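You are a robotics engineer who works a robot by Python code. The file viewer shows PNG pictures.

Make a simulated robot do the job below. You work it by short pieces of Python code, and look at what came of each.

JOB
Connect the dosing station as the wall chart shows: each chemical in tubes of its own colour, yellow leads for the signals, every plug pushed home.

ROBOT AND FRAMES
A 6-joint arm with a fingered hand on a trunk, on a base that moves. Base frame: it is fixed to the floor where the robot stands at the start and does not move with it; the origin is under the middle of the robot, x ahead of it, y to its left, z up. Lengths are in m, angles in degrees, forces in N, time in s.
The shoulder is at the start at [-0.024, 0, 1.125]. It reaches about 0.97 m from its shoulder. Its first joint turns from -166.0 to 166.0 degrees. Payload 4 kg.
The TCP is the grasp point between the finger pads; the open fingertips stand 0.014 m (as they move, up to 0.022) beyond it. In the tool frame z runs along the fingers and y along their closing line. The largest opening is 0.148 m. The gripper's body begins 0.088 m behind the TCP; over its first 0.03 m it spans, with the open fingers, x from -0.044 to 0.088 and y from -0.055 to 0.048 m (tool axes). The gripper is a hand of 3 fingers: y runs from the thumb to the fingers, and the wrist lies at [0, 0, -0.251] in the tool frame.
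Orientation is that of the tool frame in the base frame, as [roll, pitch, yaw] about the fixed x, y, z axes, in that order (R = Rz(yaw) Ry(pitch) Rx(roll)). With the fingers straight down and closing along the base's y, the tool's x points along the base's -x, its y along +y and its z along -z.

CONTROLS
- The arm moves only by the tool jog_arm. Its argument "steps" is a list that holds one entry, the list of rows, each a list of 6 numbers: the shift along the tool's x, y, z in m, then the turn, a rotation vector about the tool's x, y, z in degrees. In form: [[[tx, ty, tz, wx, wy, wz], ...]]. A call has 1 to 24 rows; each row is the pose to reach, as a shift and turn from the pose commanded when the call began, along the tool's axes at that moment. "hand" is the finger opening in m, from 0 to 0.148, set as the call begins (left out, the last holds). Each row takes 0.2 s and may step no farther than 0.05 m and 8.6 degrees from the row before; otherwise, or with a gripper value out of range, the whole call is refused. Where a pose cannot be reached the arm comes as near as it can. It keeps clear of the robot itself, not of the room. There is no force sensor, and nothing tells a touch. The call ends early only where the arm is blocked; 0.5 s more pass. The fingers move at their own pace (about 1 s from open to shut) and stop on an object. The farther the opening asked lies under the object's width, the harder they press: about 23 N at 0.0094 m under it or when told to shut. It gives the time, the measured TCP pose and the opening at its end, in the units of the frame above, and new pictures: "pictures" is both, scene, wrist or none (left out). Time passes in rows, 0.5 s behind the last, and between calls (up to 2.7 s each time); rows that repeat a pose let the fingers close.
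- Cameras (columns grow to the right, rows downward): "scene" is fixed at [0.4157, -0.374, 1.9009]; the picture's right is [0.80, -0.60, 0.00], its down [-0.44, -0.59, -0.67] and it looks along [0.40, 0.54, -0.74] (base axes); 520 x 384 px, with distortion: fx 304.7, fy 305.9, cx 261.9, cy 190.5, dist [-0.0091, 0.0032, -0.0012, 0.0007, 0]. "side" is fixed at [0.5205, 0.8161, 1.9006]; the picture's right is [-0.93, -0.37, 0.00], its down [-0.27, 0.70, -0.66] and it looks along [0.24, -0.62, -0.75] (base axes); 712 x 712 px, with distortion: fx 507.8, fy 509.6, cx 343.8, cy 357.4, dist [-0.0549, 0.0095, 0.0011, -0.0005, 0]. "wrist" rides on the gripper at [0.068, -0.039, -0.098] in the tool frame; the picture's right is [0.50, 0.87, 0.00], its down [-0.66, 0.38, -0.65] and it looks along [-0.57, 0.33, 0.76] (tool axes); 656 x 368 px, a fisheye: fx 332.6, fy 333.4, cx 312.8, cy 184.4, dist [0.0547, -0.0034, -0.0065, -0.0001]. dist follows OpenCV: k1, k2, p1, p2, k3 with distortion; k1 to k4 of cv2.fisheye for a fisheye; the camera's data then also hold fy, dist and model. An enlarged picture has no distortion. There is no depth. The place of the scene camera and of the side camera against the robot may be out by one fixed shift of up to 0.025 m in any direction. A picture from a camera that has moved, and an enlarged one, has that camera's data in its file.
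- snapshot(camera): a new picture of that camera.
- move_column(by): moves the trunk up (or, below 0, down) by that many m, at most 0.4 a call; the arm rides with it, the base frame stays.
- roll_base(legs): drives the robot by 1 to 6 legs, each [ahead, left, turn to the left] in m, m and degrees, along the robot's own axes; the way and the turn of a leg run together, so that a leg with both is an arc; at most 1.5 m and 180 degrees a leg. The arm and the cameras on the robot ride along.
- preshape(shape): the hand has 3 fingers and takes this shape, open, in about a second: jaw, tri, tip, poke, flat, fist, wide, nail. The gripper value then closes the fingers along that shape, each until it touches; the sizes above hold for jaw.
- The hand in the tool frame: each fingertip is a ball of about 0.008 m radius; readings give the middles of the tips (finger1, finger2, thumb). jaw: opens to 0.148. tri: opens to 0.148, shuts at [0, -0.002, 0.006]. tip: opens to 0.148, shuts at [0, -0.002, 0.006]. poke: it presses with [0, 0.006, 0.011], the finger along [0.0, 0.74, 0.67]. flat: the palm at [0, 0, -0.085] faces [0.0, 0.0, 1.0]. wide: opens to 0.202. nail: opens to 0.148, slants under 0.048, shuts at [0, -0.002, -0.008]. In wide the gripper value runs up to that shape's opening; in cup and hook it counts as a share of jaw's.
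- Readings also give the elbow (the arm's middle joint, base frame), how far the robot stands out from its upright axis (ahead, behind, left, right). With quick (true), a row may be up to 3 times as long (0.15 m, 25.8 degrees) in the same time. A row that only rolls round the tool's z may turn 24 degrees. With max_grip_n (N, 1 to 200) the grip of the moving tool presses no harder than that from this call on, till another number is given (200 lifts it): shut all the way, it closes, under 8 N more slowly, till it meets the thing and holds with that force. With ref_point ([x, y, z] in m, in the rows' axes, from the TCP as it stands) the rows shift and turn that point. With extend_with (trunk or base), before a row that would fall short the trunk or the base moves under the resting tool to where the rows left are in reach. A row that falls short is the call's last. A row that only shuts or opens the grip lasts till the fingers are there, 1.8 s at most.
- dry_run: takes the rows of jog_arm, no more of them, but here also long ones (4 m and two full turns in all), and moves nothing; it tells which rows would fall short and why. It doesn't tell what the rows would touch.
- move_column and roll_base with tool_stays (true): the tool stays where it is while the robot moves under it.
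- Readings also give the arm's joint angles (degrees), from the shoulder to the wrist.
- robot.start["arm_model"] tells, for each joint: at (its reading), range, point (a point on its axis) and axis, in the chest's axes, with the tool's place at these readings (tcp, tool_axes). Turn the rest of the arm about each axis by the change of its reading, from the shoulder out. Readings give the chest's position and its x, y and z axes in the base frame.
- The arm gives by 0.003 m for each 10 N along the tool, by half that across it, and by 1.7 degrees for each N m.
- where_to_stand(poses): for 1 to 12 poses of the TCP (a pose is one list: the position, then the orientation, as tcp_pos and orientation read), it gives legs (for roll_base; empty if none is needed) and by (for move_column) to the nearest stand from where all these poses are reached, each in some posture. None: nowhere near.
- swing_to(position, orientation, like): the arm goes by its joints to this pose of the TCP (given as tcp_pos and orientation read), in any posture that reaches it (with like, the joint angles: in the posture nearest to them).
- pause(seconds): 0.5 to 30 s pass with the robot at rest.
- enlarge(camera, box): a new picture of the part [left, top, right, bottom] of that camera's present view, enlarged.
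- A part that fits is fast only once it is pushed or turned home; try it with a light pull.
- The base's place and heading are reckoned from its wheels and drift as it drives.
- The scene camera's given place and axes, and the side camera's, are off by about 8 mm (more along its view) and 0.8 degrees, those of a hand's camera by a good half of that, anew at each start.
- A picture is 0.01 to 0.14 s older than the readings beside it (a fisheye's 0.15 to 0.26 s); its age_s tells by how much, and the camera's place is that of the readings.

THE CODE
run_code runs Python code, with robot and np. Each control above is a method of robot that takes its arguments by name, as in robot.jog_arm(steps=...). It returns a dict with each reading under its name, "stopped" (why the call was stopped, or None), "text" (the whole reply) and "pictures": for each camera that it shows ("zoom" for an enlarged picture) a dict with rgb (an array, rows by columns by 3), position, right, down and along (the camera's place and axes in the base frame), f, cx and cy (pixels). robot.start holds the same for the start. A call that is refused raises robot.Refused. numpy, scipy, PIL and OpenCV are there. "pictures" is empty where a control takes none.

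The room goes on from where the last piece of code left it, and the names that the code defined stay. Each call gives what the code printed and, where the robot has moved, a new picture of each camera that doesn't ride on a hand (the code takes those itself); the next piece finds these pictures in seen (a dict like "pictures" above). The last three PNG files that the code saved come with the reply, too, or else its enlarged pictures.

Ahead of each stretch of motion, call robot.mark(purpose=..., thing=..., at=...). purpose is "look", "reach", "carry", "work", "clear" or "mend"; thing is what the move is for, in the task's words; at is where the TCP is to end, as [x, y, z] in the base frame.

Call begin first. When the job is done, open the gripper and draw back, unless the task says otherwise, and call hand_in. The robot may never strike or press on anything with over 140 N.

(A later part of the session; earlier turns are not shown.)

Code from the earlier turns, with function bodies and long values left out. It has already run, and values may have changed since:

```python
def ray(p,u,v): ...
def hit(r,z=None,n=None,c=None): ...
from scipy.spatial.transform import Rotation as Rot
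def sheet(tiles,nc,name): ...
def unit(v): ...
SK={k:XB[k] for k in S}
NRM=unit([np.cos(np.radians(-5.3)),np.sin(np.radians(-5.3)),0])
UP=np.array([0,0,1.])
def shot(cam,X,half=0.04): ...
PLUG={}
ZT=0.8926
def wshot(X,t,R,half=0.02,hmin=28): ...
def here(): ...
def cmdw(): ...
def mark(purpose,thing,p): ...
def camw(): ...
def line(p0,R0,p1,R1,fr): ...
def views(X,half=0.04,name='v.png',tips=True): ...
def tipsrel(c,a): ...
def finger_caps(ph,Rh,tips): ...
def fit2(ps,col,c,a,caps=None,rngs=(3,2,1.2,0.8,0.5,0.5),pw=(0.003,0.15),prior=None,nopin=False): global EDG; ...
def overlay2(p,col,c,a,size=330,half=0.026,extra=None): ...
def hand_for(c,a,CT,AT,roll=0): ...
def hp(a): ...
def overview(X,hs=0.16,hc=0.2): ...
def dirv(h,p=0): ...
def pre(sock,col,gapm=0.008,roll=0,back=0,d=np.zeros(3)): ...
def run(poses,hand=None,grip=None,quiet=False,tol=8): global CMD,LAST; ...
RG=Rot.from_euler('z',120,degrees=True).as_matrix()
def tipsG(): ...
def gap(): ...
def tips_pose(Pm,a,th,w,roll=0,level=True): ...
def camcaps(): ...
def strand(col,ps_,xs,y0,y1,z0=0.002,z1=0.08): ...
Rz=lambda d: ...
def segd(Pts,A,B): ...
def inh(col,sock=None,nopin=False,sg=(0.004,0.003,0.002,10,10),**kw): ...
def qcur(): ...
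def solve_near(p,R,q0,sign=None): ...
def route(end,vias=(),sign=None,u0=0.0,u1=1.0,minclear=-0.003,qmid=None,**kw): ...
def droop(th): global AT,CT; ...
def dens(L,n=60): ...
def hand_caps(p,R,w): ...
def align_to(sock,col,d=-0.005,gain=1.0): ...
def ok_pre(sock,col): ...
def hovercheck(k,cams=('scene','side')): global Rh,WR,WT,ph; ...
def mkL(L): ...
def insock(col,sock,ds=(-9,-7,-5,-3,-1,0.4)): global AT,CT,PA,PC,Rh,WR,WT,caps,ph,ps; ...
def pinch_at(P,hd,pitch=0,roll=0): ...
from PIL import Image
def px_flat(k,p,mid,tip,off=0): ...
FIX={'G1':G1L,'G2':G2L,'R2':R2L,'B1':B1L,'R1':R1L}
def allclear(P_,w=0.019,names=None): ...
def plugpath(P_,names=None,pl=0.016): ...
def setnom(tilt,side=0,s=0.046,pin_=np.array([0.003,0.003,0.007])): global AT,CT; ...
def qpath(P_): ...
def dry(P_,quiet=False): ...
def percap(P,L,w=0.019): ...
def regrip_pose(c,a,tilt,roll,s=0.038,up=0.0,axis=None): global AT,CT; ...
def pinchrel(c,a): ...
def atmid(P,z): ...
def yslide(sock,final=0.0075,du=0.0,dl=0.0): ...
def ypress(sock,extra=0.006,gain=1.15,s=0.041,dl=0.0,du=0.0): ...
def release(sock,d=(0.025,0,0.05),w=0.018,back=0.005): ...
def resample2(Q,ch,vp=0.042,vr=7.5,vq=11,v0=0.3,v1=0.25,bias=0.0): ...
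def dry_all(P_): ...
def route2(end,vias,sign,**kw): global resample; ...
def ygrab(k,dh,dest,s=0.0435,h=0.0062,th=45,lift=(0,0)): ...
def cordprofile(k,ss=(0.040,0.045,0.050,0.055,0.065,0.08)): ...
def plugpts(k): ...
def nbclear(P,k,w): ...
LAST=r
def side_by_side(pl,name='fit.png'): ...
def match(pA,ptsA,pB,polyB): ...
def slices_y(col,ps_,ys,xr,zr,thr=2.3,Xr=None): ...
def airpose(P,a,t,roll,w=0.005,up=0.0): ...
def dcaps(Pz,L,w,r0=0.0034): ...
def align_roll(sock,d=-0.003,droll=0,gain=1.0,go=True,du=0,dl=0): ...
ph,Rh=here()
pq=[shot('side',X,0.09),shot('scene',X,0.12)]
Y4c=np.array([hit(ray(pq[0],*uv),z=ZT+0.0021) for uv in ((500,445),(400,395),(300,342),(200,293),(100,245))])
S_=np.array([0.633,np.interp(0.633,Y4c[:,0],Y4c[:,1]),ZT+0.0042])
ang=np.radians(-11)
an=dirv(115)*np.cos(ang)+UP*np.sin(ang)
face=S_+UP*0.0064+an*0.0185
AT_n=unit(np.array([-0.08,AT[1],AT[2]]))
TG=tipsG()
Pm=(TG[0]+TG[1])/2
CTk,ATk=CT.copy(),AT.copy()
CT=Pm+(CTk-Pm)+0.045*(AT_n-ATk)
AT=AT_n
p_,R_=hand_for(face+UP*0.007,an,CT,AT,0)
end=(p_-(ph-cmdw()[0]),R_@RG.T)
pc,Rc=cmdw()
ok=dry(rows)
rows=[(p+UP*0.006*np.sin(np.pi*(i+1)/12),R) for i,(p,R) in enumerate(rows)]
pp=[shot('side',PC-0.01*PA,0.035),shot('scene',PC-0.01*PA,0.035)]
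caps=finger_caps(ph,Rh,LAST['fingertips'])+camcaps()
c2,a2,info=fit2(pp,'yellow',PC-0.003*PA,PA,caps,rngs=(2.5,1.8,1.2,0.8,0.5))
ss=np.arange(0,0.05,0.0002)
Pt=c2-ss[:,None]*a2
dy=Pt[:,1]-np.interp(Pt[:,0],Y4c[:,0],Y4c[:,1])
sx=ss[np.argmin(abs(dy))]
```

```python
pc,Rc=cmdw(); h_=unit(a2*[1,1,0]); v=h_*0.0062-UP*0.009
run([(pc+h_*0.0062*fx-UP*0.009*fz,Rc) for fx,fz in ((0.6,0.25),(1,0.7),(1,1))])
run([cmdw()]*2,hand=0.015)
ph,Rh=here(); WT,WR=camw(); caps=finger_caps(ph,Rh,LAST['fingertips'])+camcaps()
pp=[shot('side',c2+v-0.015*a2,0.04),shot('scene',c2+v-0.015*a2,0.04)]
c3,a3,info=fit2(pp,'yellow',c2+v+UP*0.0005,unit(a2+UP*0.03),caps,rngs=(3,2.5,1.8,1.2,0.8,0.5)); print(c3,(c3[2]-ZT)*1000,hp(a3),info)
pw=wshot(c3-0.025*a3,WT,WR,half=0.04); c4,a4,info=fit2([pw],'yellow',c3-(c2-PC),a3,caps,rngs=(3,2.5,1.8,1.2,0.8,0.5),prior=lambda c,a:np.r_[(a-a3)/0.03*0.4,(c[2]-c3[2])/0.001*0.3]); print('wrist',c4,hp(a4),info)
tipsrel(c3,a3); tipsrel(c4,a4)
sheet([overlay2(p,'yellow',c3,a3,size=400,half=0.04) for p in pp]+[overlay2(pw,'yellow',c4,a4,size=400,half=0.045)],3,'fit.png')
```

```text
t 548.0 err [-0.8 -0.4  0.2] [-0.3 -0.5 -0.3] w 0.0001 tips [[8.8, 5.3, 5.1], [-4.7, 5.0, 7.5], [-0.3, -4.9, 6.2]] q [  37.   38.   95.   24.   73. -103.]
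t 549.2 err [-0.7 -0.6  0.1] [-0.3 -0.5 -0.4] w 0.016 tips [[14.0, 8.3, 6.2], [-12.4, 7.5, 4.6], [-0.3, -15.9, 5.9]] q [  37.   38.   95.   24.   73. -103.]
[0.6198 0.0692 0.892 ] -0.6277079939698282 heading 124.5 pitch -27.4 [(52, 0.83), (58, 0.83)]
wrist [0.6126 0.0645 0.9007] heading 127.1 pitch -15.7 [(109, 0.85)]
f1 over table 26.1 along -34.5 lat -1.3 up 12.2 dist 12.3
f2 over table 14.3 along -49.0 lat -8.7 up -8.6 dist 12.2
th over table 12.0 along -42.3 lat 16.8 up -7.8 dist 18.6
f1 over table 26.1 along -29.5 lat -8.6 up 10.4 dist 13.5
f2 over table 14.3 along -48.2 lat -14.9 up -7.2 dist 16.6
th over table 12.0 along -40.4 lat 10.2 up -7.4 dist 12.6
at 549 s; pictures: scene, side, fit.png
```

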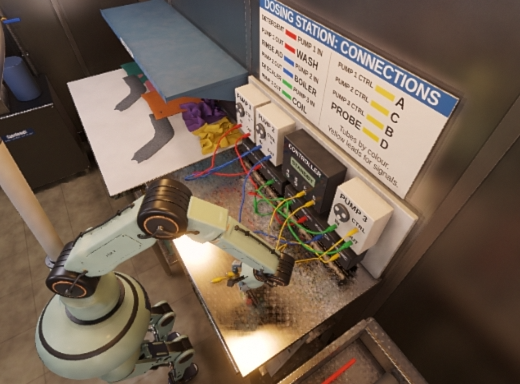

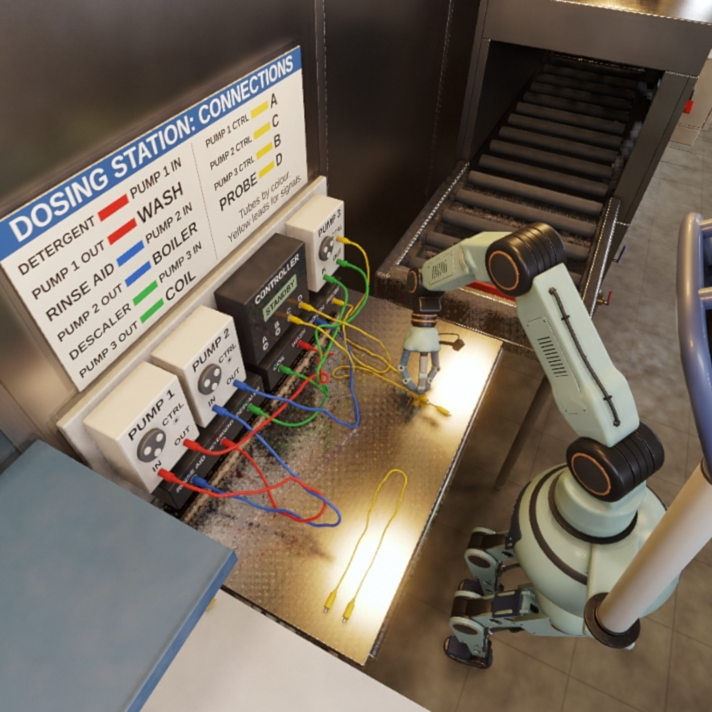

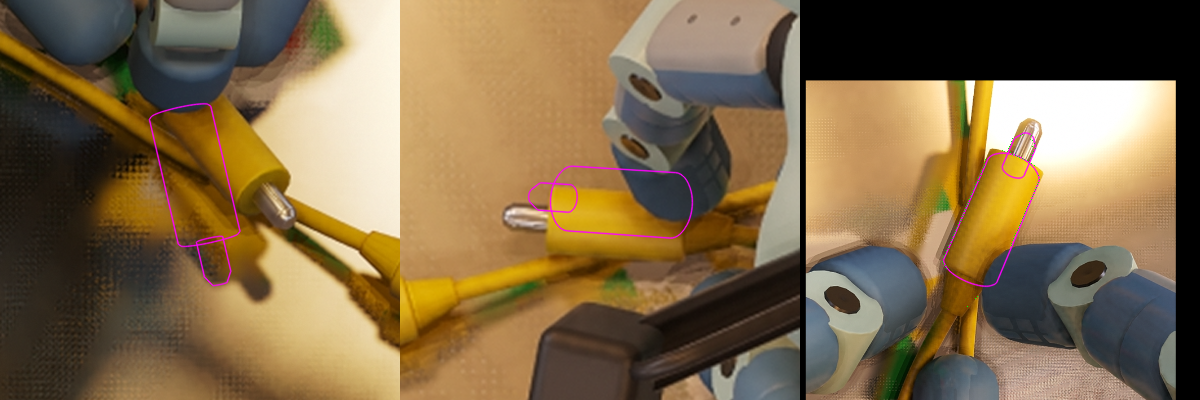

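```python
best=None
for hd in (135,143,150):
  for pt in (-5,5):
    for dx in (-0.003,0.003):
      a0=dirv(hd)*np.cos(np.radians(pt))+UP*np.sin(np.radians(pt)); c0=np.array([0.612+dx,0.063,ZT+0.0105])
      try: cc,aa,info=fit2(pp,'yellow',c0,a0,caps,rngs=(3,2.5,1.8,1.2,0.8,0.5))
      except Exception as e: continue
      sc=sum(n*q for n,q in info)
      if best is None or sc>best[0]: best=(sc,cc,aa,info)
_,c3,a3,info=best; print(c3,(c3[2]-ZT)*1000,hp(a3),info); PLUG['Y3b']=(c3,a3)
c4,a4,info=fit2([pw],'yellow',c3-(c2-PC),a3,caps,rngs=(3,2.5,1.8,1.2,0.8,0.5),prior=lambda c,a:np.r_[(a-a3)/0.03*0.4,(c[2]-c3[2])/0.001*0.3]); print('wrist',c4,hp(a4),info)
tipsrel(c3,a3); tipsrel(c4,a4); cordprofile('Y3b',(0.036,0.040,0.044,0.048,0.055,0.065))
pw=wshot(c3-0.035*a3,WT,WR,half=0.05)
sheet([overlay2(p,'yellow',c3,a3,size=400,half=0.04) for p in pp]+[overlay2(pw,'yellow',c4,a4,size=400,half=0.07)],3,'fit.png')
```

```text
[0.6121 0.0624 0.9036] 10.967157963129303 heading 138.7 pitch 2.0 [(105, 0.78), (127, 0.6)]
wrist [0.6101 0.0629 0.9049] heading 139.1 pitch 2.1 [(152, 0.9)]
f1 over table 26.1 along -25.3 lat -5.2 up 16.1 dist 16.9
f2 over table 14.3 along -49.3 lat -6.8 up 5.0 dist 8.5
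th over table 12.0 along -37.0 lat 16.4 up 2.3 dist 16.5
f1 over table 26.1 along -27.2 lat -5.9 up 14.9 dist 16.0
f2 over table 14.3 along -51.2 lat -7.4 up 3.9 dist 8.4
th over table 12.0 along -38.8 lat 15.7 up 1.1 dist 15.7
code422:11: RuntimeWarning: Mean of empty slice.
  out.append((round(s_*1e3),round(float(ll.ravel()[m].mean()*1e3),1),round(float(zz.ravel()[m].mean()*1e3),1),round(float(v.max()),1)))
numpy/_core/_methods.py:144: RuntimeWarning: invalid value encountered in scalar divide
  ret = ret.dtype.type(ret / rcount)
Y3b (behind,left,height,radius) [(36, -11.4, 2.9, 1.3), (40, -12.0, 2.9, 1.0), (44, nan, nan, 0.0), (48, nan, nan, 0.0), (55, nan, nan, 0.0), (65, nan, nan, 0.0)]
at 549 s; pictures: fit.png
```

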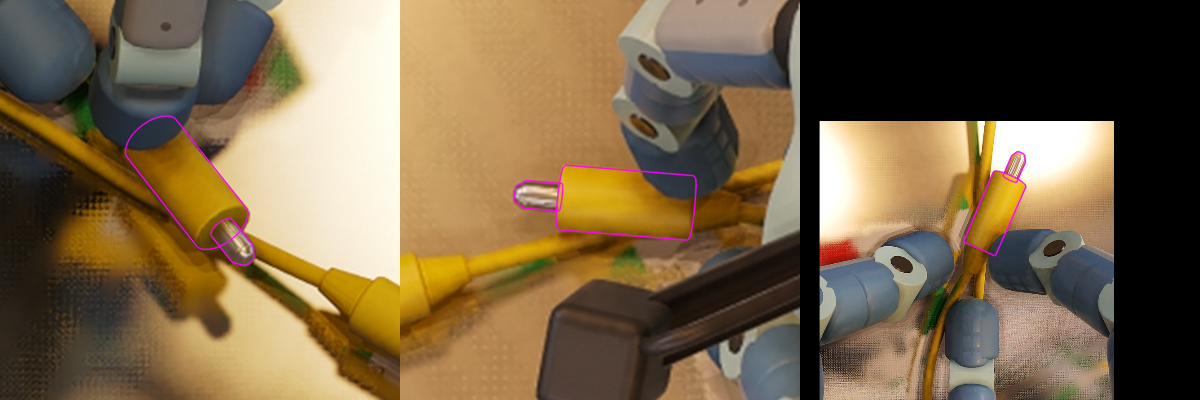

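```python
pc,Rc=cmdw(); Rg=Rh@RG; TG=tipsG(); Mw=pc+Rc@RG@((TG[0]+TG[1])/2); l3=np.cross(UP,unit(a3*[1,1,0])); rows=[]
for f in (0.3,0.7,1.0):
    D=Rz(19*f); rows.append((Mw+D@(pc-Mw)-l3*0.0045*f-unit(a3*[1,1,0])*0.002*f,D@Rc))
run(rows)
def refit_multi(c0,a0,pp,dhs=(-8,0,8),dps=(-5,5),ds=(0,)):
    best=None; h0=np.degrees(np.arctan2(a0[1],a0[0])); p0=np.degrees(np.arcsin(a0[2]))
    for dh in dhs:
      for dp in dps:
        for s_ in ds:
          a1=dirv(h0+dh)*np.cos(np.radians(p0+dp))+UP*np.sin(np.radians(p0+dp)); c1=c0-0.012*a0+(0.012+s_)*a1
          try: cc,aa,info=fit2(pp,'yellow',c1,a1,caps,rngs=(3,2.5,1.8,1.2,0.8,0.5))
          except Exception as e: continue
          sc=sum(n*q for n,q in info)
          if best is None or sc>best[0]: best=(sc,cc,aa,info)
    print(best[1].round(4),'h %.1f'%((best[1][2]-ZT)*1000),hp(best[2]),best[3]); return best[1],best[2]
ph,Rh=here(); WT,WR=camw(); caps=finger_caps(ph,Rh,LAST['fingertips'])+camcaps()
pp=[shot('side',c3-0.02*a3,0.04),shot('scene',c3-0.02*a3,0.04)]; pw=wshot(c3-0.035*a3,WT,WR,half=0.04)
c5,a5=refit_multi(c3,a3,pp,ds=(-0.002,0.002)); tipsrel(c5,a5)
sheet([overlay2(p,'yellow',c5,a5,size=440,half=0.04) for p in pp]+[Image.fromarray(pw['rgb']).resize((440,440))],3,'fit.png')
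```

```text
t 550.3 err [-0.2 -0.1  0.9] [ 0.2 -0.3 -0.4] w 0.016 tips [[14.0, 8.3, 6.2], [-12.4, 7.5, 4.6], [-0.3, -15.9, 5.9]] q [  32.   41.   89.   15.   78. -111.]
[0.6111 0.0615 0.9037] h 11.1 heading 148.2 pitch 1.2 [(107, 0.61), (124, 0.56)]
f1 over table 27.1 along -25.9 lat -1.2 up 16.6 dist 16.6
f2 over table 15.1 along -49.1 lat -6.8 up 5.1 dist 8.5
th over table 12.7 along -40.8 lat 18.1 up 2.6 dist 18.3
at 550 s; pictures: scene, side, fit.png
```

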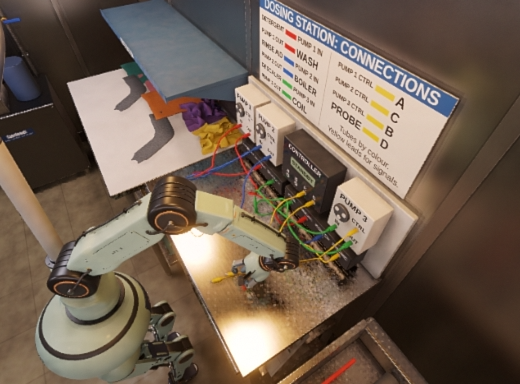

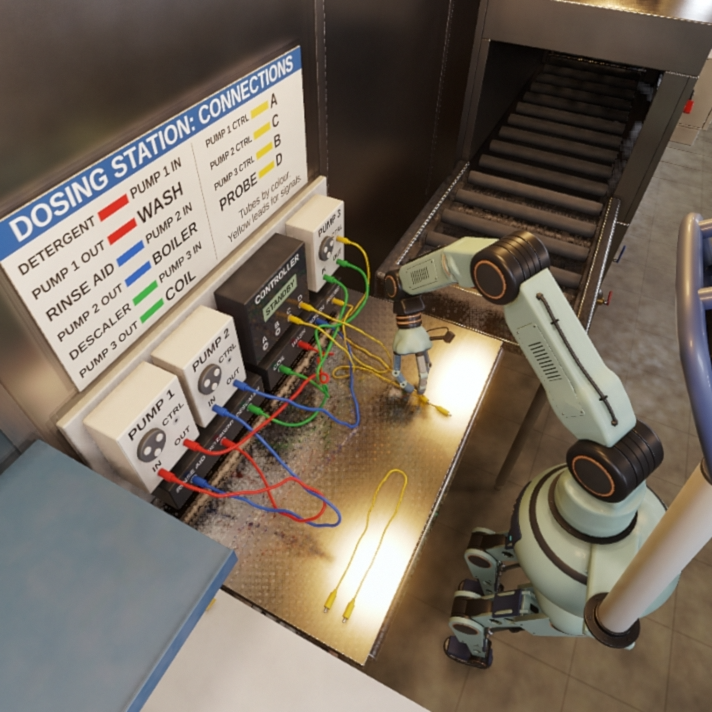

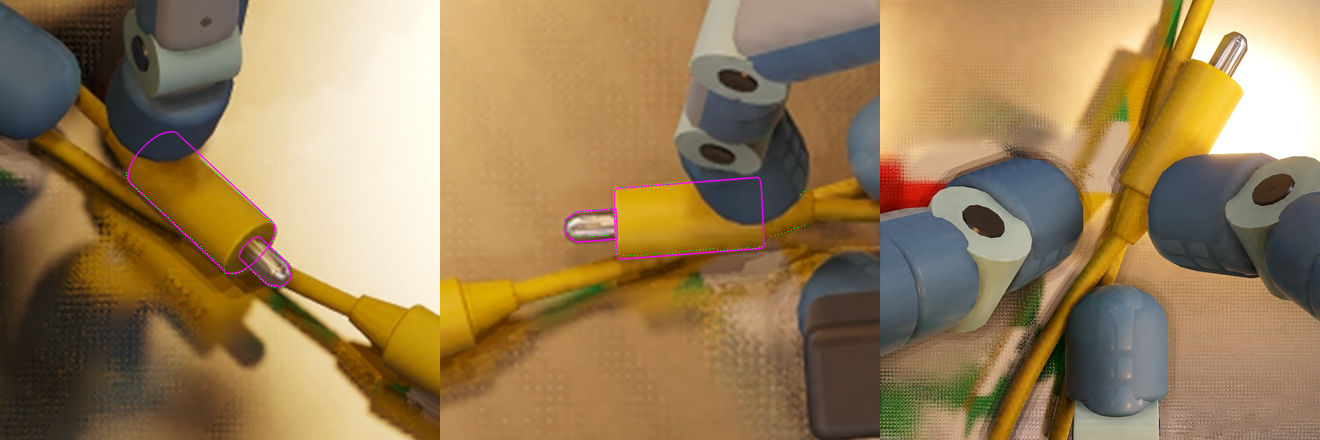

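```python
pc,Rc=cmdw(); TG=tipsG(); Mw=pc+Rc@RG@((TG[0]+TG[1])/2); h5=unit(a5*[1,1,0]); l3=np.cross(UP,h5); rows=[]
for f in (0.4,0.8,1.0):
    D=Rz(16*f); rows.append((Mw+D@(pc-Mw)+(-l3*0.007+UP*0.002+h5*0.002)*f,D@Rc))
run(rows,hand=0.026)
ph,Rh=here(); WT,WR=camw(); caps=finger_caps(ph,Rh,LAST['fingertips'])+camcaps()
pp=[shot('side',c5-0.025*a5,0.045),shot('scene',c5-0.025*a5,0.045)]; pw=wshot(c5-0.035*a5,WT,WR,half=0.045)
c6,a6=refit_multi(c5,a5,pp,dhs=(0,8,16),ds=(-0.002,0.002)); tipsrel(c6,a6); PLUG['Y3b']=(c6,a6); cordprofile('Y3b',(0.036,0.040,0.044,0.048,0.055,0.065))
sheet([overlay2(p,'yellow',c6,a6,size=440,half=0.05) for p in pp]+[Image.fromarray(pw['rgb']).resize((440,440))],3,'fit.png')
```

```text
t 551.4 err [0.5 0.6 0.5] [ 0.2 -0.4 -0.4] w 0.0266 tips [[18.5, 9.8, 5.9], [-18.2, 11.3, 4.7], [0.3, -20.8, 6.2]] q [  28.   41.   87.    8.   80. -118.]
[0.6107 0.0607 0.9042] h 11.6 heading 146.8 pitch -5.4 [(33, 0.85), (90, 0.71)]
f1 over table 31.5 along -21.2 lat -4.4 up 18.1 dist 18.6
f2 over table 14.9 along -46.1 lat -23.6 up -1.0 dist 23.6
th over table 12.9 along -44.0 lat 13.4 up -2.8 dist 13.7
Y3b (behind,left,height,radius) [(36, -8.1, 3.0, 1.9), (40, -8.4, 1.8, 1.9), (44, -7.8, 7.8, 1.6), (48, -6.0, 8.7, 0.9), (55, nan, nan, 0.0), (65, -12.0, 8.4, 0.6)]
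at 552 s; pictures: scene, side, fit.png
```

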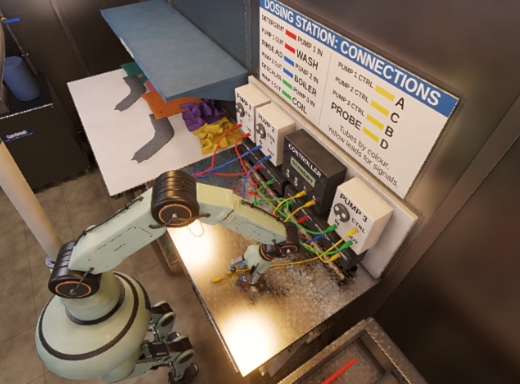

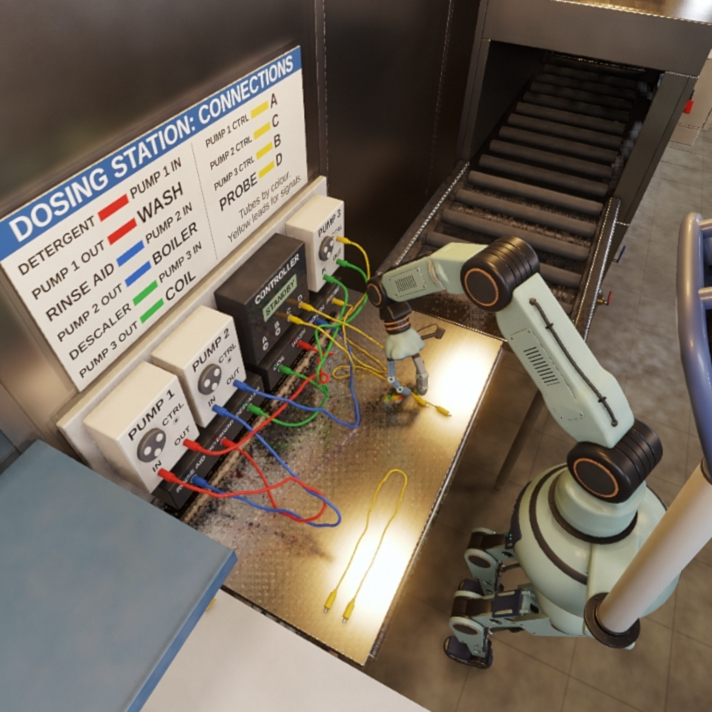

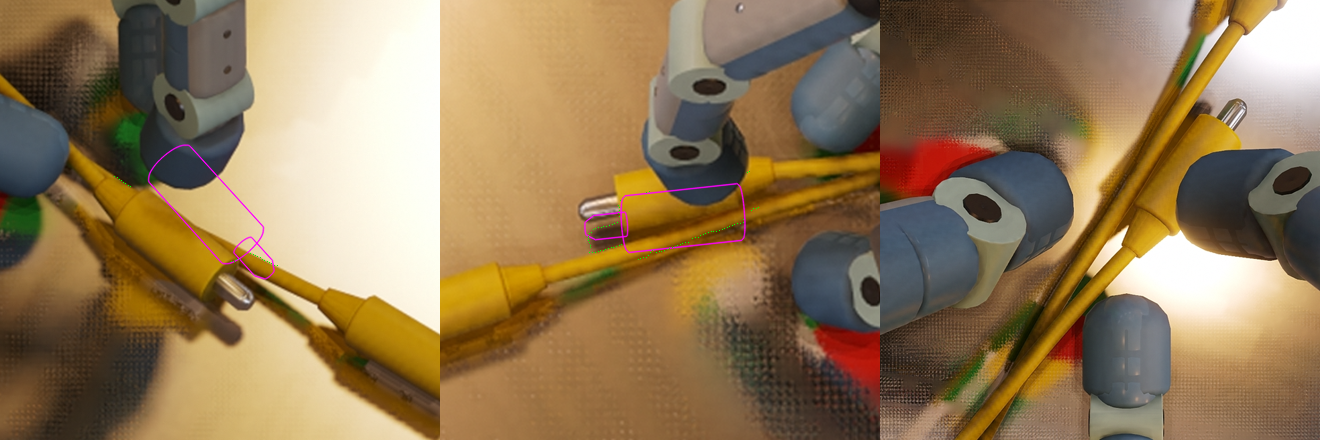

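```python
c0=np.array([0.6135,0.0665,ZT+0.0063]); c6,a6=refit_multi(c0,dirv(152),pp,dhs=(-5,0,5),dps=(-2,),ds=(-0.002,0.002)); tipsrel(c6,a6); PLUG['Y3b']=(c6,a6)
X=c6-0.05*a6; pq=[shot('side',X,0.05),shot('scene',X,0.06)]
strand('yellow',pq,np.arange(0.642,0.70,0.004),0.02,0.07,z0=0.0,z1=0.03)
for s_ in (0.036,0.044,0.05): print(s_,(c6-s_*a6).round(4))
c4,a4,info=fit2([pw],'yellow',c6,a6,caps,rngs=(3,2.5,1.8,1.2,0.8,0.5),prior=lambda c,a:np.r_[(a-a6)/0.03*0.4,(c[2]-c6[2])/0.001*0.3]); print('wrist',c4,hp(a4),info)
sheet([overlay2(p,'yellow',c6,a6,size=440,half=0.05) for p in pq]+[overlay2(pw,'yellow',c6,a6,size=440,half=0.05)],3,'fit.png')
```

```text
[0.6134 0.0681 0.8988] h 6.2 heading 155.3 pitch -3.7 [(146, 0.72), (115, 0.79)]
f1 over table 31.5 along -22.1 lat 6.4 up 24.0 dist 24.8
f2 over table 14.9 along -50.1 lat -8.7 up 5.5 dist 10.3
th over table 12.9 along -42.6 lat 27.6 up 4.0 dist 27.9
0.642 [(0.0485, 0.5, 1.6), (0.048, 1.5, 1.6), (0.0475, 2.0, 1.5), (0.0548, 7.2, 2.9)]
0.646 [(0.0467, 1.0, 2.0), (0.0528, 7.8, 2.1)]
0.65 [(0.0457, 0.7, 1.6), (0.045, 2.0, 1.6), (0.0502, 7.8, 2.2), (0.041, 20.5, 1.7), (0.0423, 22.1, 1.8)]
0.654 [(0.0439, 2.5, 1.8), (0.0473, 6.2, 1.6), (0.0465, 7.0, 1.5)]
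0.658 []
0.662 []
0.666 []
0.67 []
0.674 []
0.678 [(0.0333, 9.2, 1.7), (0.034, 10.2, 1.7), (0.039, 17.5, 1.6), (0.0395, 18.0, 1.6), (0.04, 18.5, 1.6)]
0.682 []
0.686 []
0.69 []
0.694 []
0.698 []
0.036 [0.646  0.053  0.9011]
0.044 [0.6533 0.0497 0.9016]
0.05 [0.6587 0.0472 0.902 ]
wrist [0.6122 0.0679 0.8999] heading 155.0 pitch -3.1 [(111, 0.95)]
at 552 s; pictures: fit.png
```

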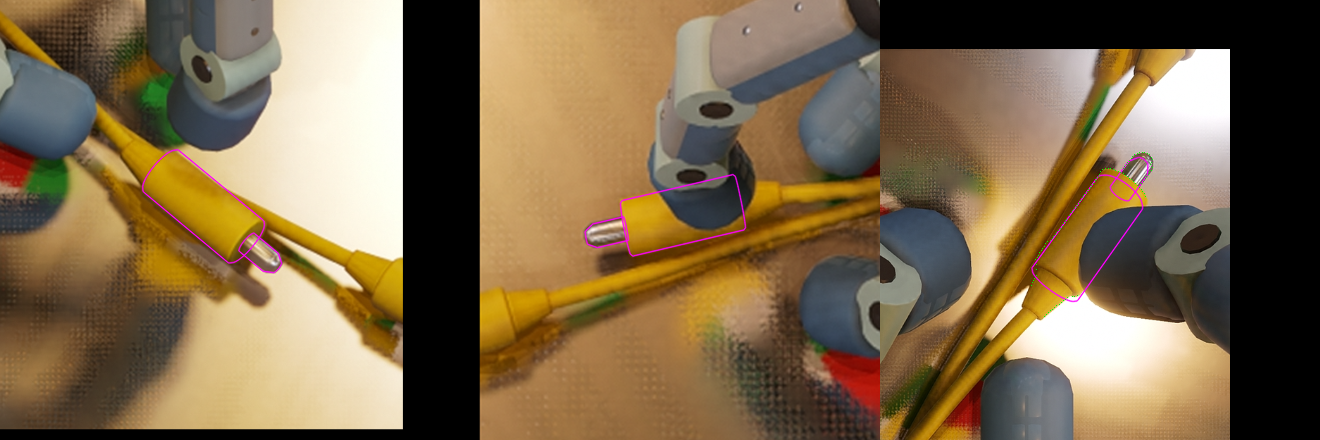

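```python
Rg=Rh@RG; print('hand heading',np.degrees(np.arctan2(Rg[1,2],Rg[0,2])),'tilt',np.degrees(np.arccos(-Rg[2,2])))
Pm3=np.array([0.6535,0.0478,ZT+0.009])
for th in (41,44,47):
  for hd in (136,142,148):
    P=tips_pose(Pm3,dirv(hd),th,0.005); print(th,hd,end=' ')
    for n in ('G2','G1','Y2D'):
        ds=[segd(FIX[n],A,B).min()-r-0.0034 for A,B,r in hand_caps(P[0],P[1],0.014)]; print(n,'%.0f/%d'%(min(ds)*1000,np.argmin(ds)),end=' ')
    print()
```

```text
hand heading 143.2212662953767 tilt 35.49928415745381
41 136 G2 18/10 G1 46/10 Y2D -7/9 
41 142 G2 9/10 G1 32/10 Y2D -12/9 
41 148 G2 5/10 G1 20/10 Y2D -17/9 
44 136 G2 9/10 G1 39/10 Y2D -11/9 
44 142 G2 -2/10 G1 24/10 Y2D -17/9 
44 148 G2 -7/10 G1 10/10 Y2D -23/9 
47 136 G2 -2/10 G1 34/10 Y2D -16/9 
47 142 G2 -13/10 G1 17/10 Y2D -22/9 
47 148 G2 -20/10 G1 1/10 Y2D -29/9
at 552 s; pictures: none, as the robot has not moved
```

```python
pc,Rc=cmdw(); off=ph-pc; GP=tips_pose(Pm3,dirv(141),41,0.005); tgt=GP[0]-off
run(line(pc,Rc,tgt+UP*0.0055,GP[1],(0.35,0.75,1)))
run([(tgt+UP*z,GP[1]) for z in (0.003,0.001,0.0003)],hand=0.014)
ph,Rh=here(); WT,WR=camw(); caps=finger_caps(ph,Rh,LAST['fingertips'])+camcaps()
pp=[shot('side',c6-0.025*a6,0.04),shot('scene',c6-0.025*a6,0.045)]
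c7,a7=refit_multi(c6,a6,pp,dhs=(-3,3),dps=(0,)); tipsrel(c7,a7); ps_=views(c7-0.04*a7,half=0.033)
```

```text
t 552.5 err [ 0.5 -0.1  1. ] [-0.2 -0.5 -0.1] w 0.0267 tips [[18.5, 9.8, 5.9], [-18.2, 11.3, 4.7], [0.3, -20.8, 6.2]] q [  28.   45.   82.   10.   87. -114.]
t 553.6 err [ 1.2 -0.8 -1.4] [-0.2 -0.5 -0.1] w 0.0139 tips [[9.6, 4.9, 3.6], [-11.0, 5.5, 4.3], [0.5, -12.3, 4.2]] q [  28.   46.   82.   10.   86. -114.]
[0.6135 0.0691 0.8987] h 6.1 heading 153.6 pitch -1.1 [(130, 0.75), (128, 0.85)]
f1 over table 19.4 along -36.3 lat 0.4 up 12.6 dist 12.6
f2 over table 7.5 along -51.0 lat -7.4 up 0.4 dist 7.4
th over table 8.2 along -45.7 lat 13.1 up 1.2 dist 13.1
at 554 s; pictures: scene, side, v.png
```

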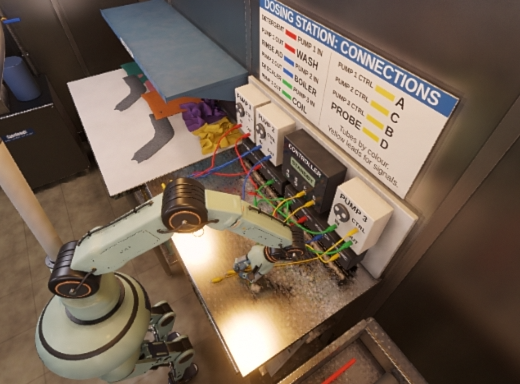

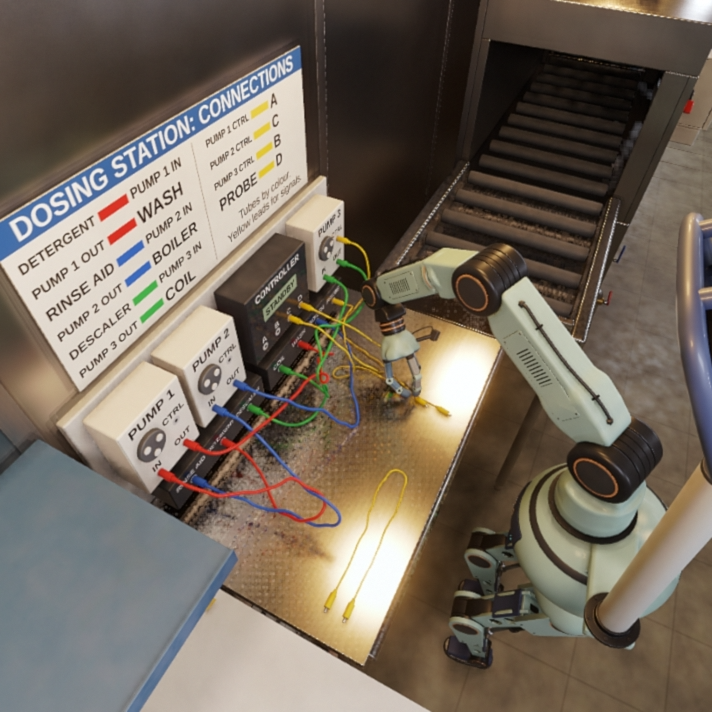

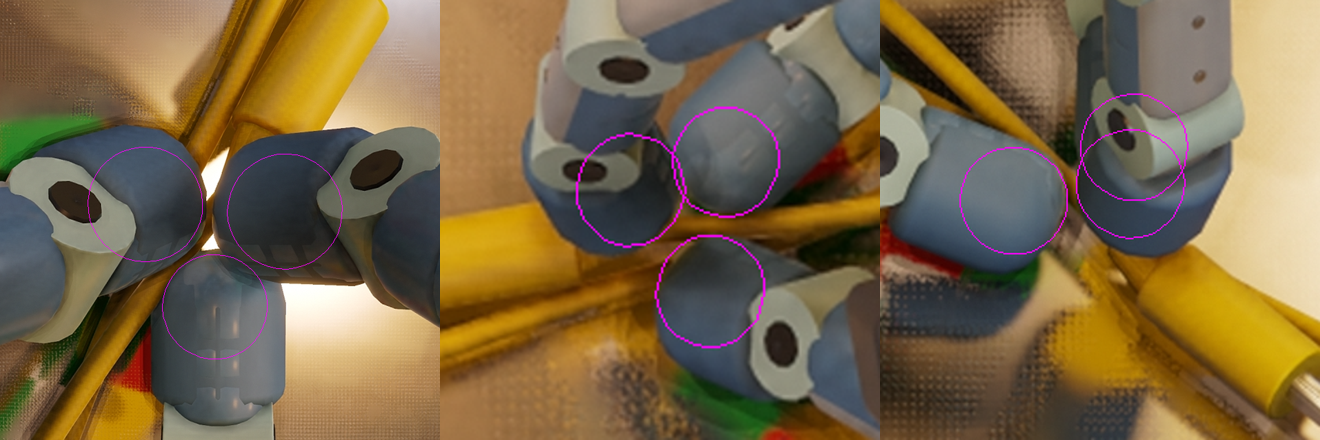

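```python
pc,Rc=cmdw(); run([(pc+unit(a7*[1,1,0])*0.001,Rc)]*4,hand=0.0,grip=10); print('gap',round(gap(),1))
AT=(Rc@RG).T@a7; CT=np.array([0,0.004,0.007])+0.045*AT
p,R=cmdw(); mark('carry','yellow lead plug to B',SK['B']-NRM*0.07)
run([(p+np.array([-0.1*z,0.1*z,z]),R) for z in (0.004,0.011,0.022)]); print('gap',round(gap(),1))
inh('yellow',use=(1,2),sg=(0.004,0.003,0.003,10,12)); overview(np.array([0.67,0.04,0.92]),0.11,0.13)
```

```text
t 555.0 err [-0.5  0.3  0.8] [-0.2 -0.5 -0.1] w 0.0001 tips [[6.5, 4.9, 7.9], [-6.5, 5.9, 8.3], [0.4, -5.7, 7.8]] q [  28.   46.   82.   10.   86. -114.]
gap 13.5
t 556.2 err [-0.2 -2.8  1.5] [ 0.  -0.4 -0.2] w 0.0001 tips [[5.6, 3.7, 7.7], [-6.5, 5.9, 8.3], [0.4, -5.7, 7.8]] q [  28.   43.   83.   10.   88. -114.]
gap 13.5
t 556.2 w 0.0001 gap 13.5 tilt 52.9 side -3.3 | (along,left,up) R,L,top [[-47.8, -5.7, 1.9], [-47.4, 7.7, 2.3], [-42.2, 1.9, 9.7]] [(125, 0.98), (136, 0.84)] socks 0 [0.6113 0.0783 0.9127] heading 144.1 pitch -12.2
at 556 s; pictures: scene, side, fit.png, v.png
```

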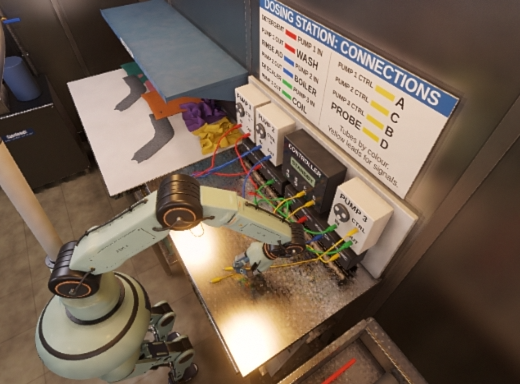

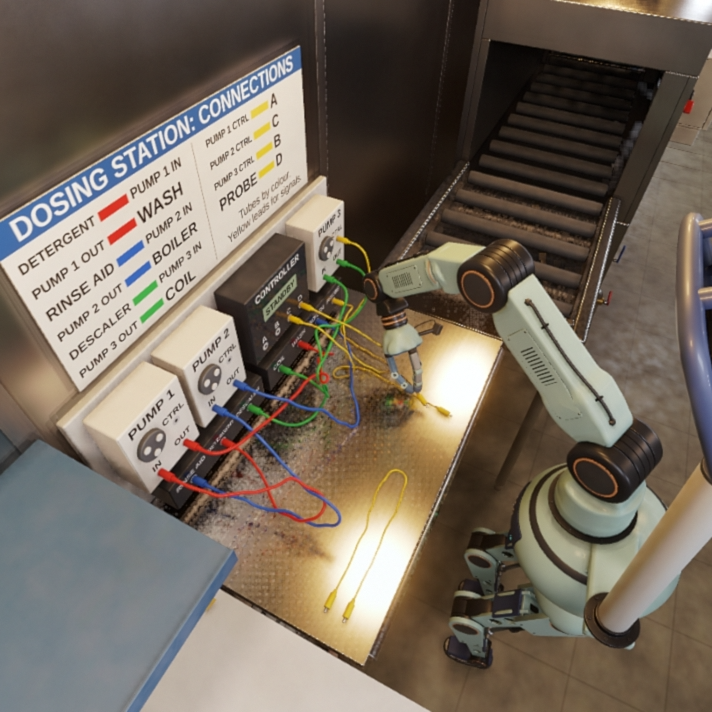

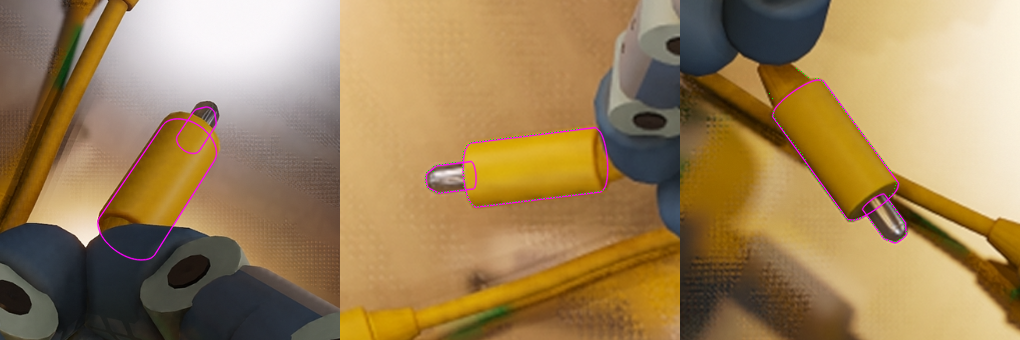

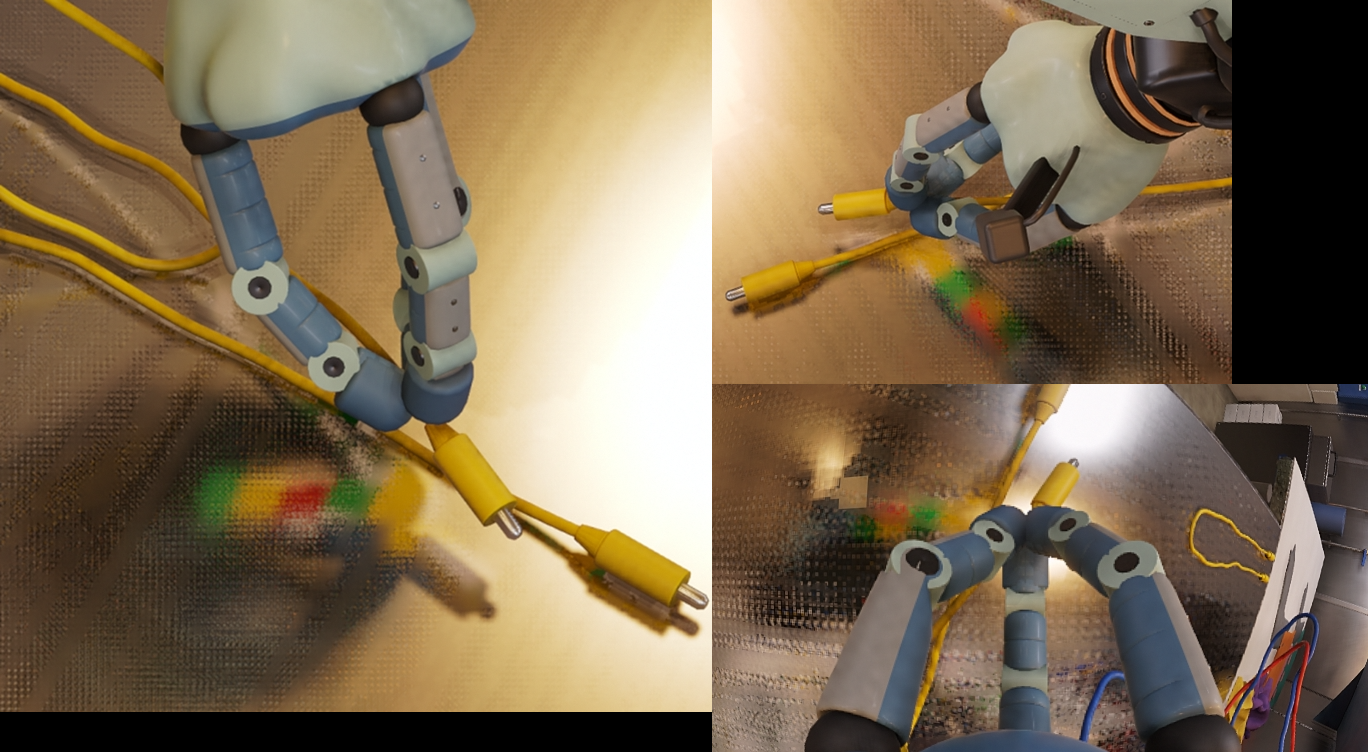

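```python
droop(52); ph=here()[0]*0+cmdw()[0]+np.array([-0.001,-0.002,0.002])
for roll in (10,15,20):
    end=pre('B','yellow',gapm=0.012,roll=roll,d=UP*0.001); print(roll,end[0].round(4),np.degrees(solve_near(*end,qcur(),1)).round())
end=pre('B','yellow',gapm=0.012,roll=15,d=UP*0.001)
P_=route(end,[(0.655,0.07,0.99),(0.69,0.10,1.06),(0.76,0.13,1.11),(0.83,0.14,1.113)],sign=1,u0=0.02,u1=0.7,vp=.03,vr=7.5)
allclear(P_,0.002,('G1','G2','R2','Y4C','Y2D')); plugpath(P_,pl=0.009); ok=dry(P_); print(ok)
```

```text
10 [0.8873 0.1389 1.0811] [ 11.  14. 114. 127.  11. -60.]
15 [0.8873 0.1381 1.0812] [ 12.  14. 113. 117.  15. -47.]
20 [0.8872 0.1373 1.0812] [ 14.  15. 113. 111.  19. -39.]
rows 28 min clear 0.058 table0 at 0 margin 12 min|q6| 15 end q [ 12.  14. 113. 117.  15. -47.]
(0.650 0.055 0.946 h141 p-13 r-1) (0.655 0.070 0.990 h112 p-18 r-7) (0.666 0.083 1.023 h81 p-17 r-11) (0.685 0.097 1.053 h52 p-12 r-12) (0.711 0.112 1.082 h24 p-5 r-6) (0.757 0.129 1.110 h-0 p-0 r8) (0.857 0.140 1.105 h-6 p1 r15) (0.887 0.138 1.081 h-5 p-0 r15)
G1: 64/10 87/10 106/9 120/9 129/5 129/5 130/5 132/5 134/5 137/5 138/4 136/4 134/4 128/0 122/0 116/0 110/0 104/0 97/0 91/0 81/6 67/6 50/6 39/3 27/4 17/4 10/4 6/4
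G2: 45/10 67/10 85/9 100/9 113/9 121/5 122/5 124/5 126/5 129/5 133/5 137/5 141/5 141/4 138/0 132/0 126/0 119/0 113/0 106/0 98/0 85/3 65/3 48/3 30/3 15/3 5/4 -1/4
R2: 134/9 143/5 144/5 148/5 153/5 158/5 162/5 164/4 162/1 154/1 147/1 140/1 133/1 127/1 121/0 114/0 107/0 100/0 92/0 83/6 72/6 58/6 42/6 36/6 31/3 29/4 25/8 23/8
Y2D: 17/9 35/9 48/5 51/5 54/5 58/5 63/5 69/5 75/5 82/5 88/5 93/4 97/4 100/4 103/4 106/4 109/4 111/4 113/4 113/4 111/3 106/4 98/4 87/4 76/5 65/5 59/5 57/5
Y4C: 71/5 73/5 77/5 82/5 87/5 93/5 98/5 104/5 106/4 106/4 107/4 107/3 106/3 105/3 104/3 103/3 101/3 98/3 95/3 91/3 84/3 73/3 59/3 46/3 29/4 18/4 11/4 7/4
plug-to-tubes 87Y2D 92Y2D 97Y2D 102Y2D 107Y2D 112Y2D 113B2 109B2 106B2 105B2 106B2 107B2 105Y4C 99Y4C 90R2 81R2 72R2 65R2 60R2 57R2 55R2 51G1 50Y4C 49R2 46G2 38G2 35G2 35G2
every row is in reach
(True, 'every row is in reach')
at 556 s; pictures: scene, side
```

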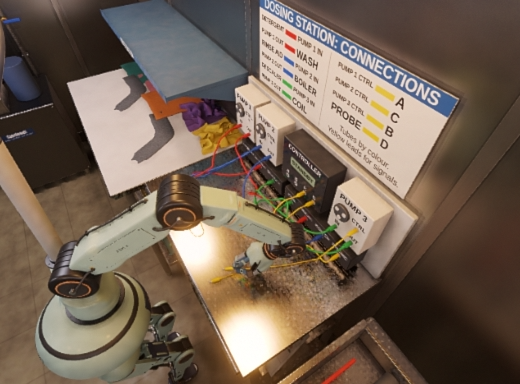

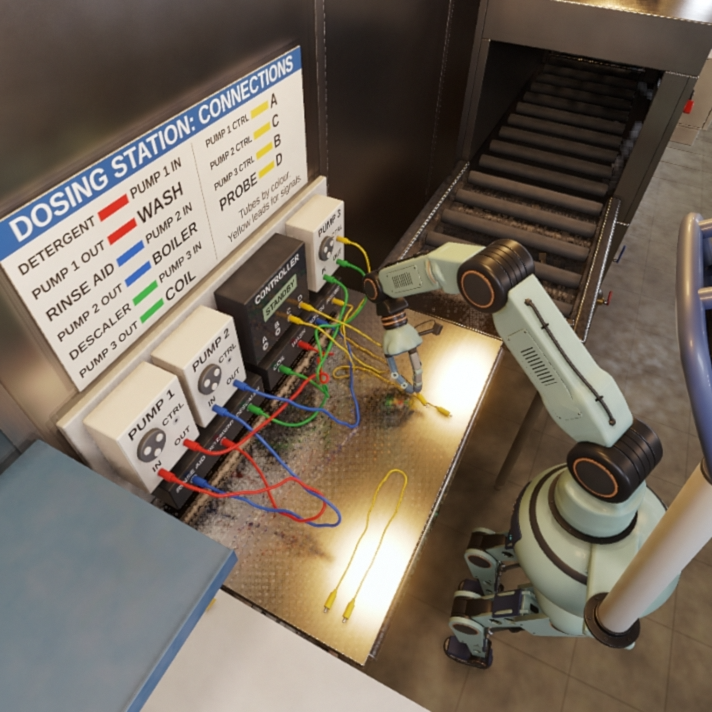

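```python
end=pre('B','yellow',gapm=0.012,roll=21,d=UP*0.001)
P_=route(end,[(0.655,0.07,0.99),(0.69,0.10,1.06),(0.76,0.13,1.11),(0.83,0.14,1.113)],sign=1,u0=0.02,u1=0.7,vp=.03,vr=7.5)
ok=dry(P_); print(ok); assert ok[0]
mark('carry','yellow lead plug to B',end[0]); run(P_); print(gap())
inh('yellow',sock='B',use=(1,2),sg=(0.004,0.004,0.004,12,12)); overview(np.array([0.82,0.03,1.03]),0.2,0.24)
```

```text
rows 28 min clear 0.059 table0 at 0 margin 13 min|q6| 20 end q [ 15.  15. 113. 111.  20. -38.]
(0.650 0.055 0.946 h141 p-13 r-1) (0.655 0.071 0.991 h111 p-18 r-5) (0.667 0.084 1.024 h81 p-17 r-9) (0.685 0.097 1.054 h52 p-12 r-8) (0.711 0.112 1.083 h24 p-5 r-1) (0.756 0.129 1.109 h-1 p-0 r14) (0.856 0.140 1.105 h-6 p1 r21) (0.887 0.137 1.081 h-5 p-0 r21)
every row is in reach
(True, 'every row is in reach')
t 559.5 err [-0.8 -1.9  0.7] [ 0.1 -0.3 -0.1] w 0.0001 tips [[5.6, 3.7, 7.7], [-6.5, 5.9, 8.3], [0.4, -5.7, 7.8]] q [ 38.   5. 127.  67.  50. -72.]
t 562.8 err [-0.6 -2.7  1.7] [-0.2 -0.6 -0.4] w 0.0001 tips [[5.6, 3.7, 7.7], [-6.5, 5.9, 8.3], [0.4, -5.7, 7.8]] q [ 15.  15. 114. 113.  20. -40.]
13.506294828708576
t 562.8 w 0.0001 gap 13.5 tilt 49.7 side -2.2 | (along,left,up) R,L,top [[-49.9, -5.1, 3.7], [-49.6, 8.4, 4.2], [-44.0, 2.6, 11.3]] [(105, 0.55), (122, 0.6)] socks 1 [0.9412 0.1279 1.074 ] heading -7.5 pitch 2.4
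  tip (depth,left,up) [-8.8  -3.03  1.74] face [-17.86  -2.68   1.36] yaw -2.2 pitch 2.4 hand-cmd [ 0.1 -2.8  2.2]
at 564 s; pictures: scene, side, fit.png, v.png
```

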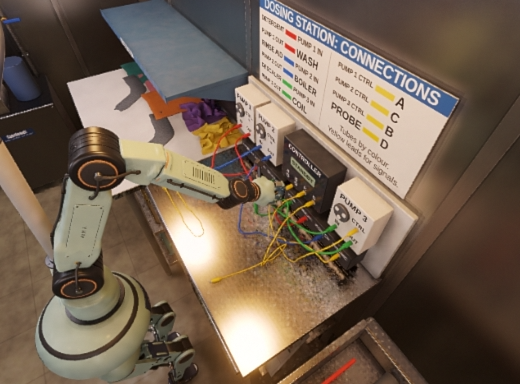

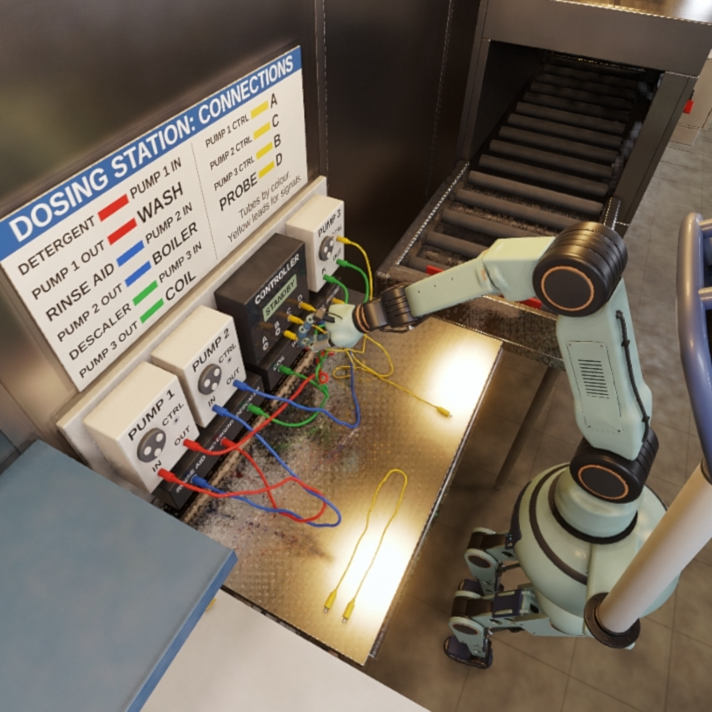

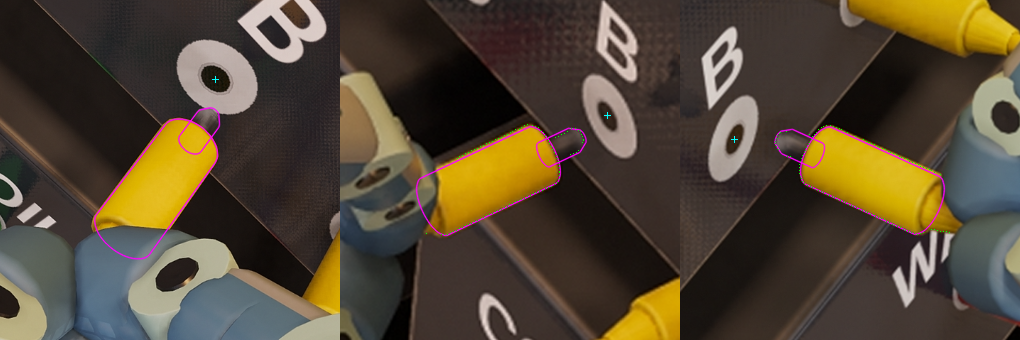

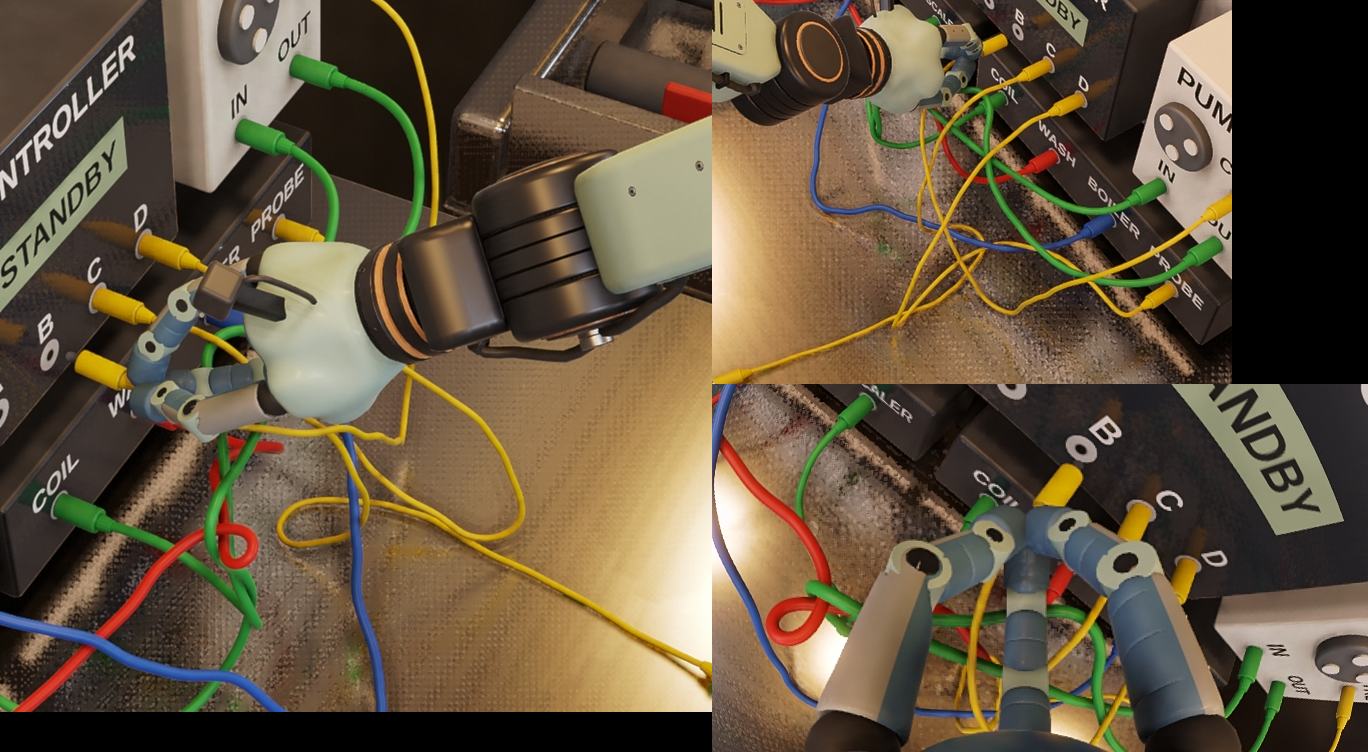

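```python
mark('carry','yellow lead plug to B',SK['B']-NRM*0.06)
align_to('B','yellow',d=-0.003)
inh('yellow',sock='B',use=(1,2),sg=(.002,.002,.002,5,5))
```

```text
[ 15.  16. 110.  95.  21. -23.] (np.float64(0.05809817632652109), 'panel2')
t 564.5 err [-1.3 -0.8  1.7] [ 0.2 -0.6 -0.3] w 0.0001 tips [[5.6, 3.7, 7.7], [-6.5, 5.9, 8.3], [0.4, -5.7, 7.8]] q [ 16.  16. 110.  97.  21. -25.]
t 564.5 w 0.0001 gap 13.5 tilt 49.8 side -2.6 | (along,left,up) R,L,top [[-49.6, -5.2, 3.4], [-49.2, 8.3, 3.8], [-43.6, 2.5, 10.9]] [(98, 0.53), (131, 0.63)] socks 1 [0.9465 0.1307 1.0732] heading -4.9 pitch -0.0
  tip (depth,left,up) [-3.74  0.62  0.51] face [-12.81   0.56   0.51] yaw 0.4 pitch -0.0 hand-cmd [-0.3 -2.6  2.3]
at 565 s; pictures: scene, side, fit.png
```

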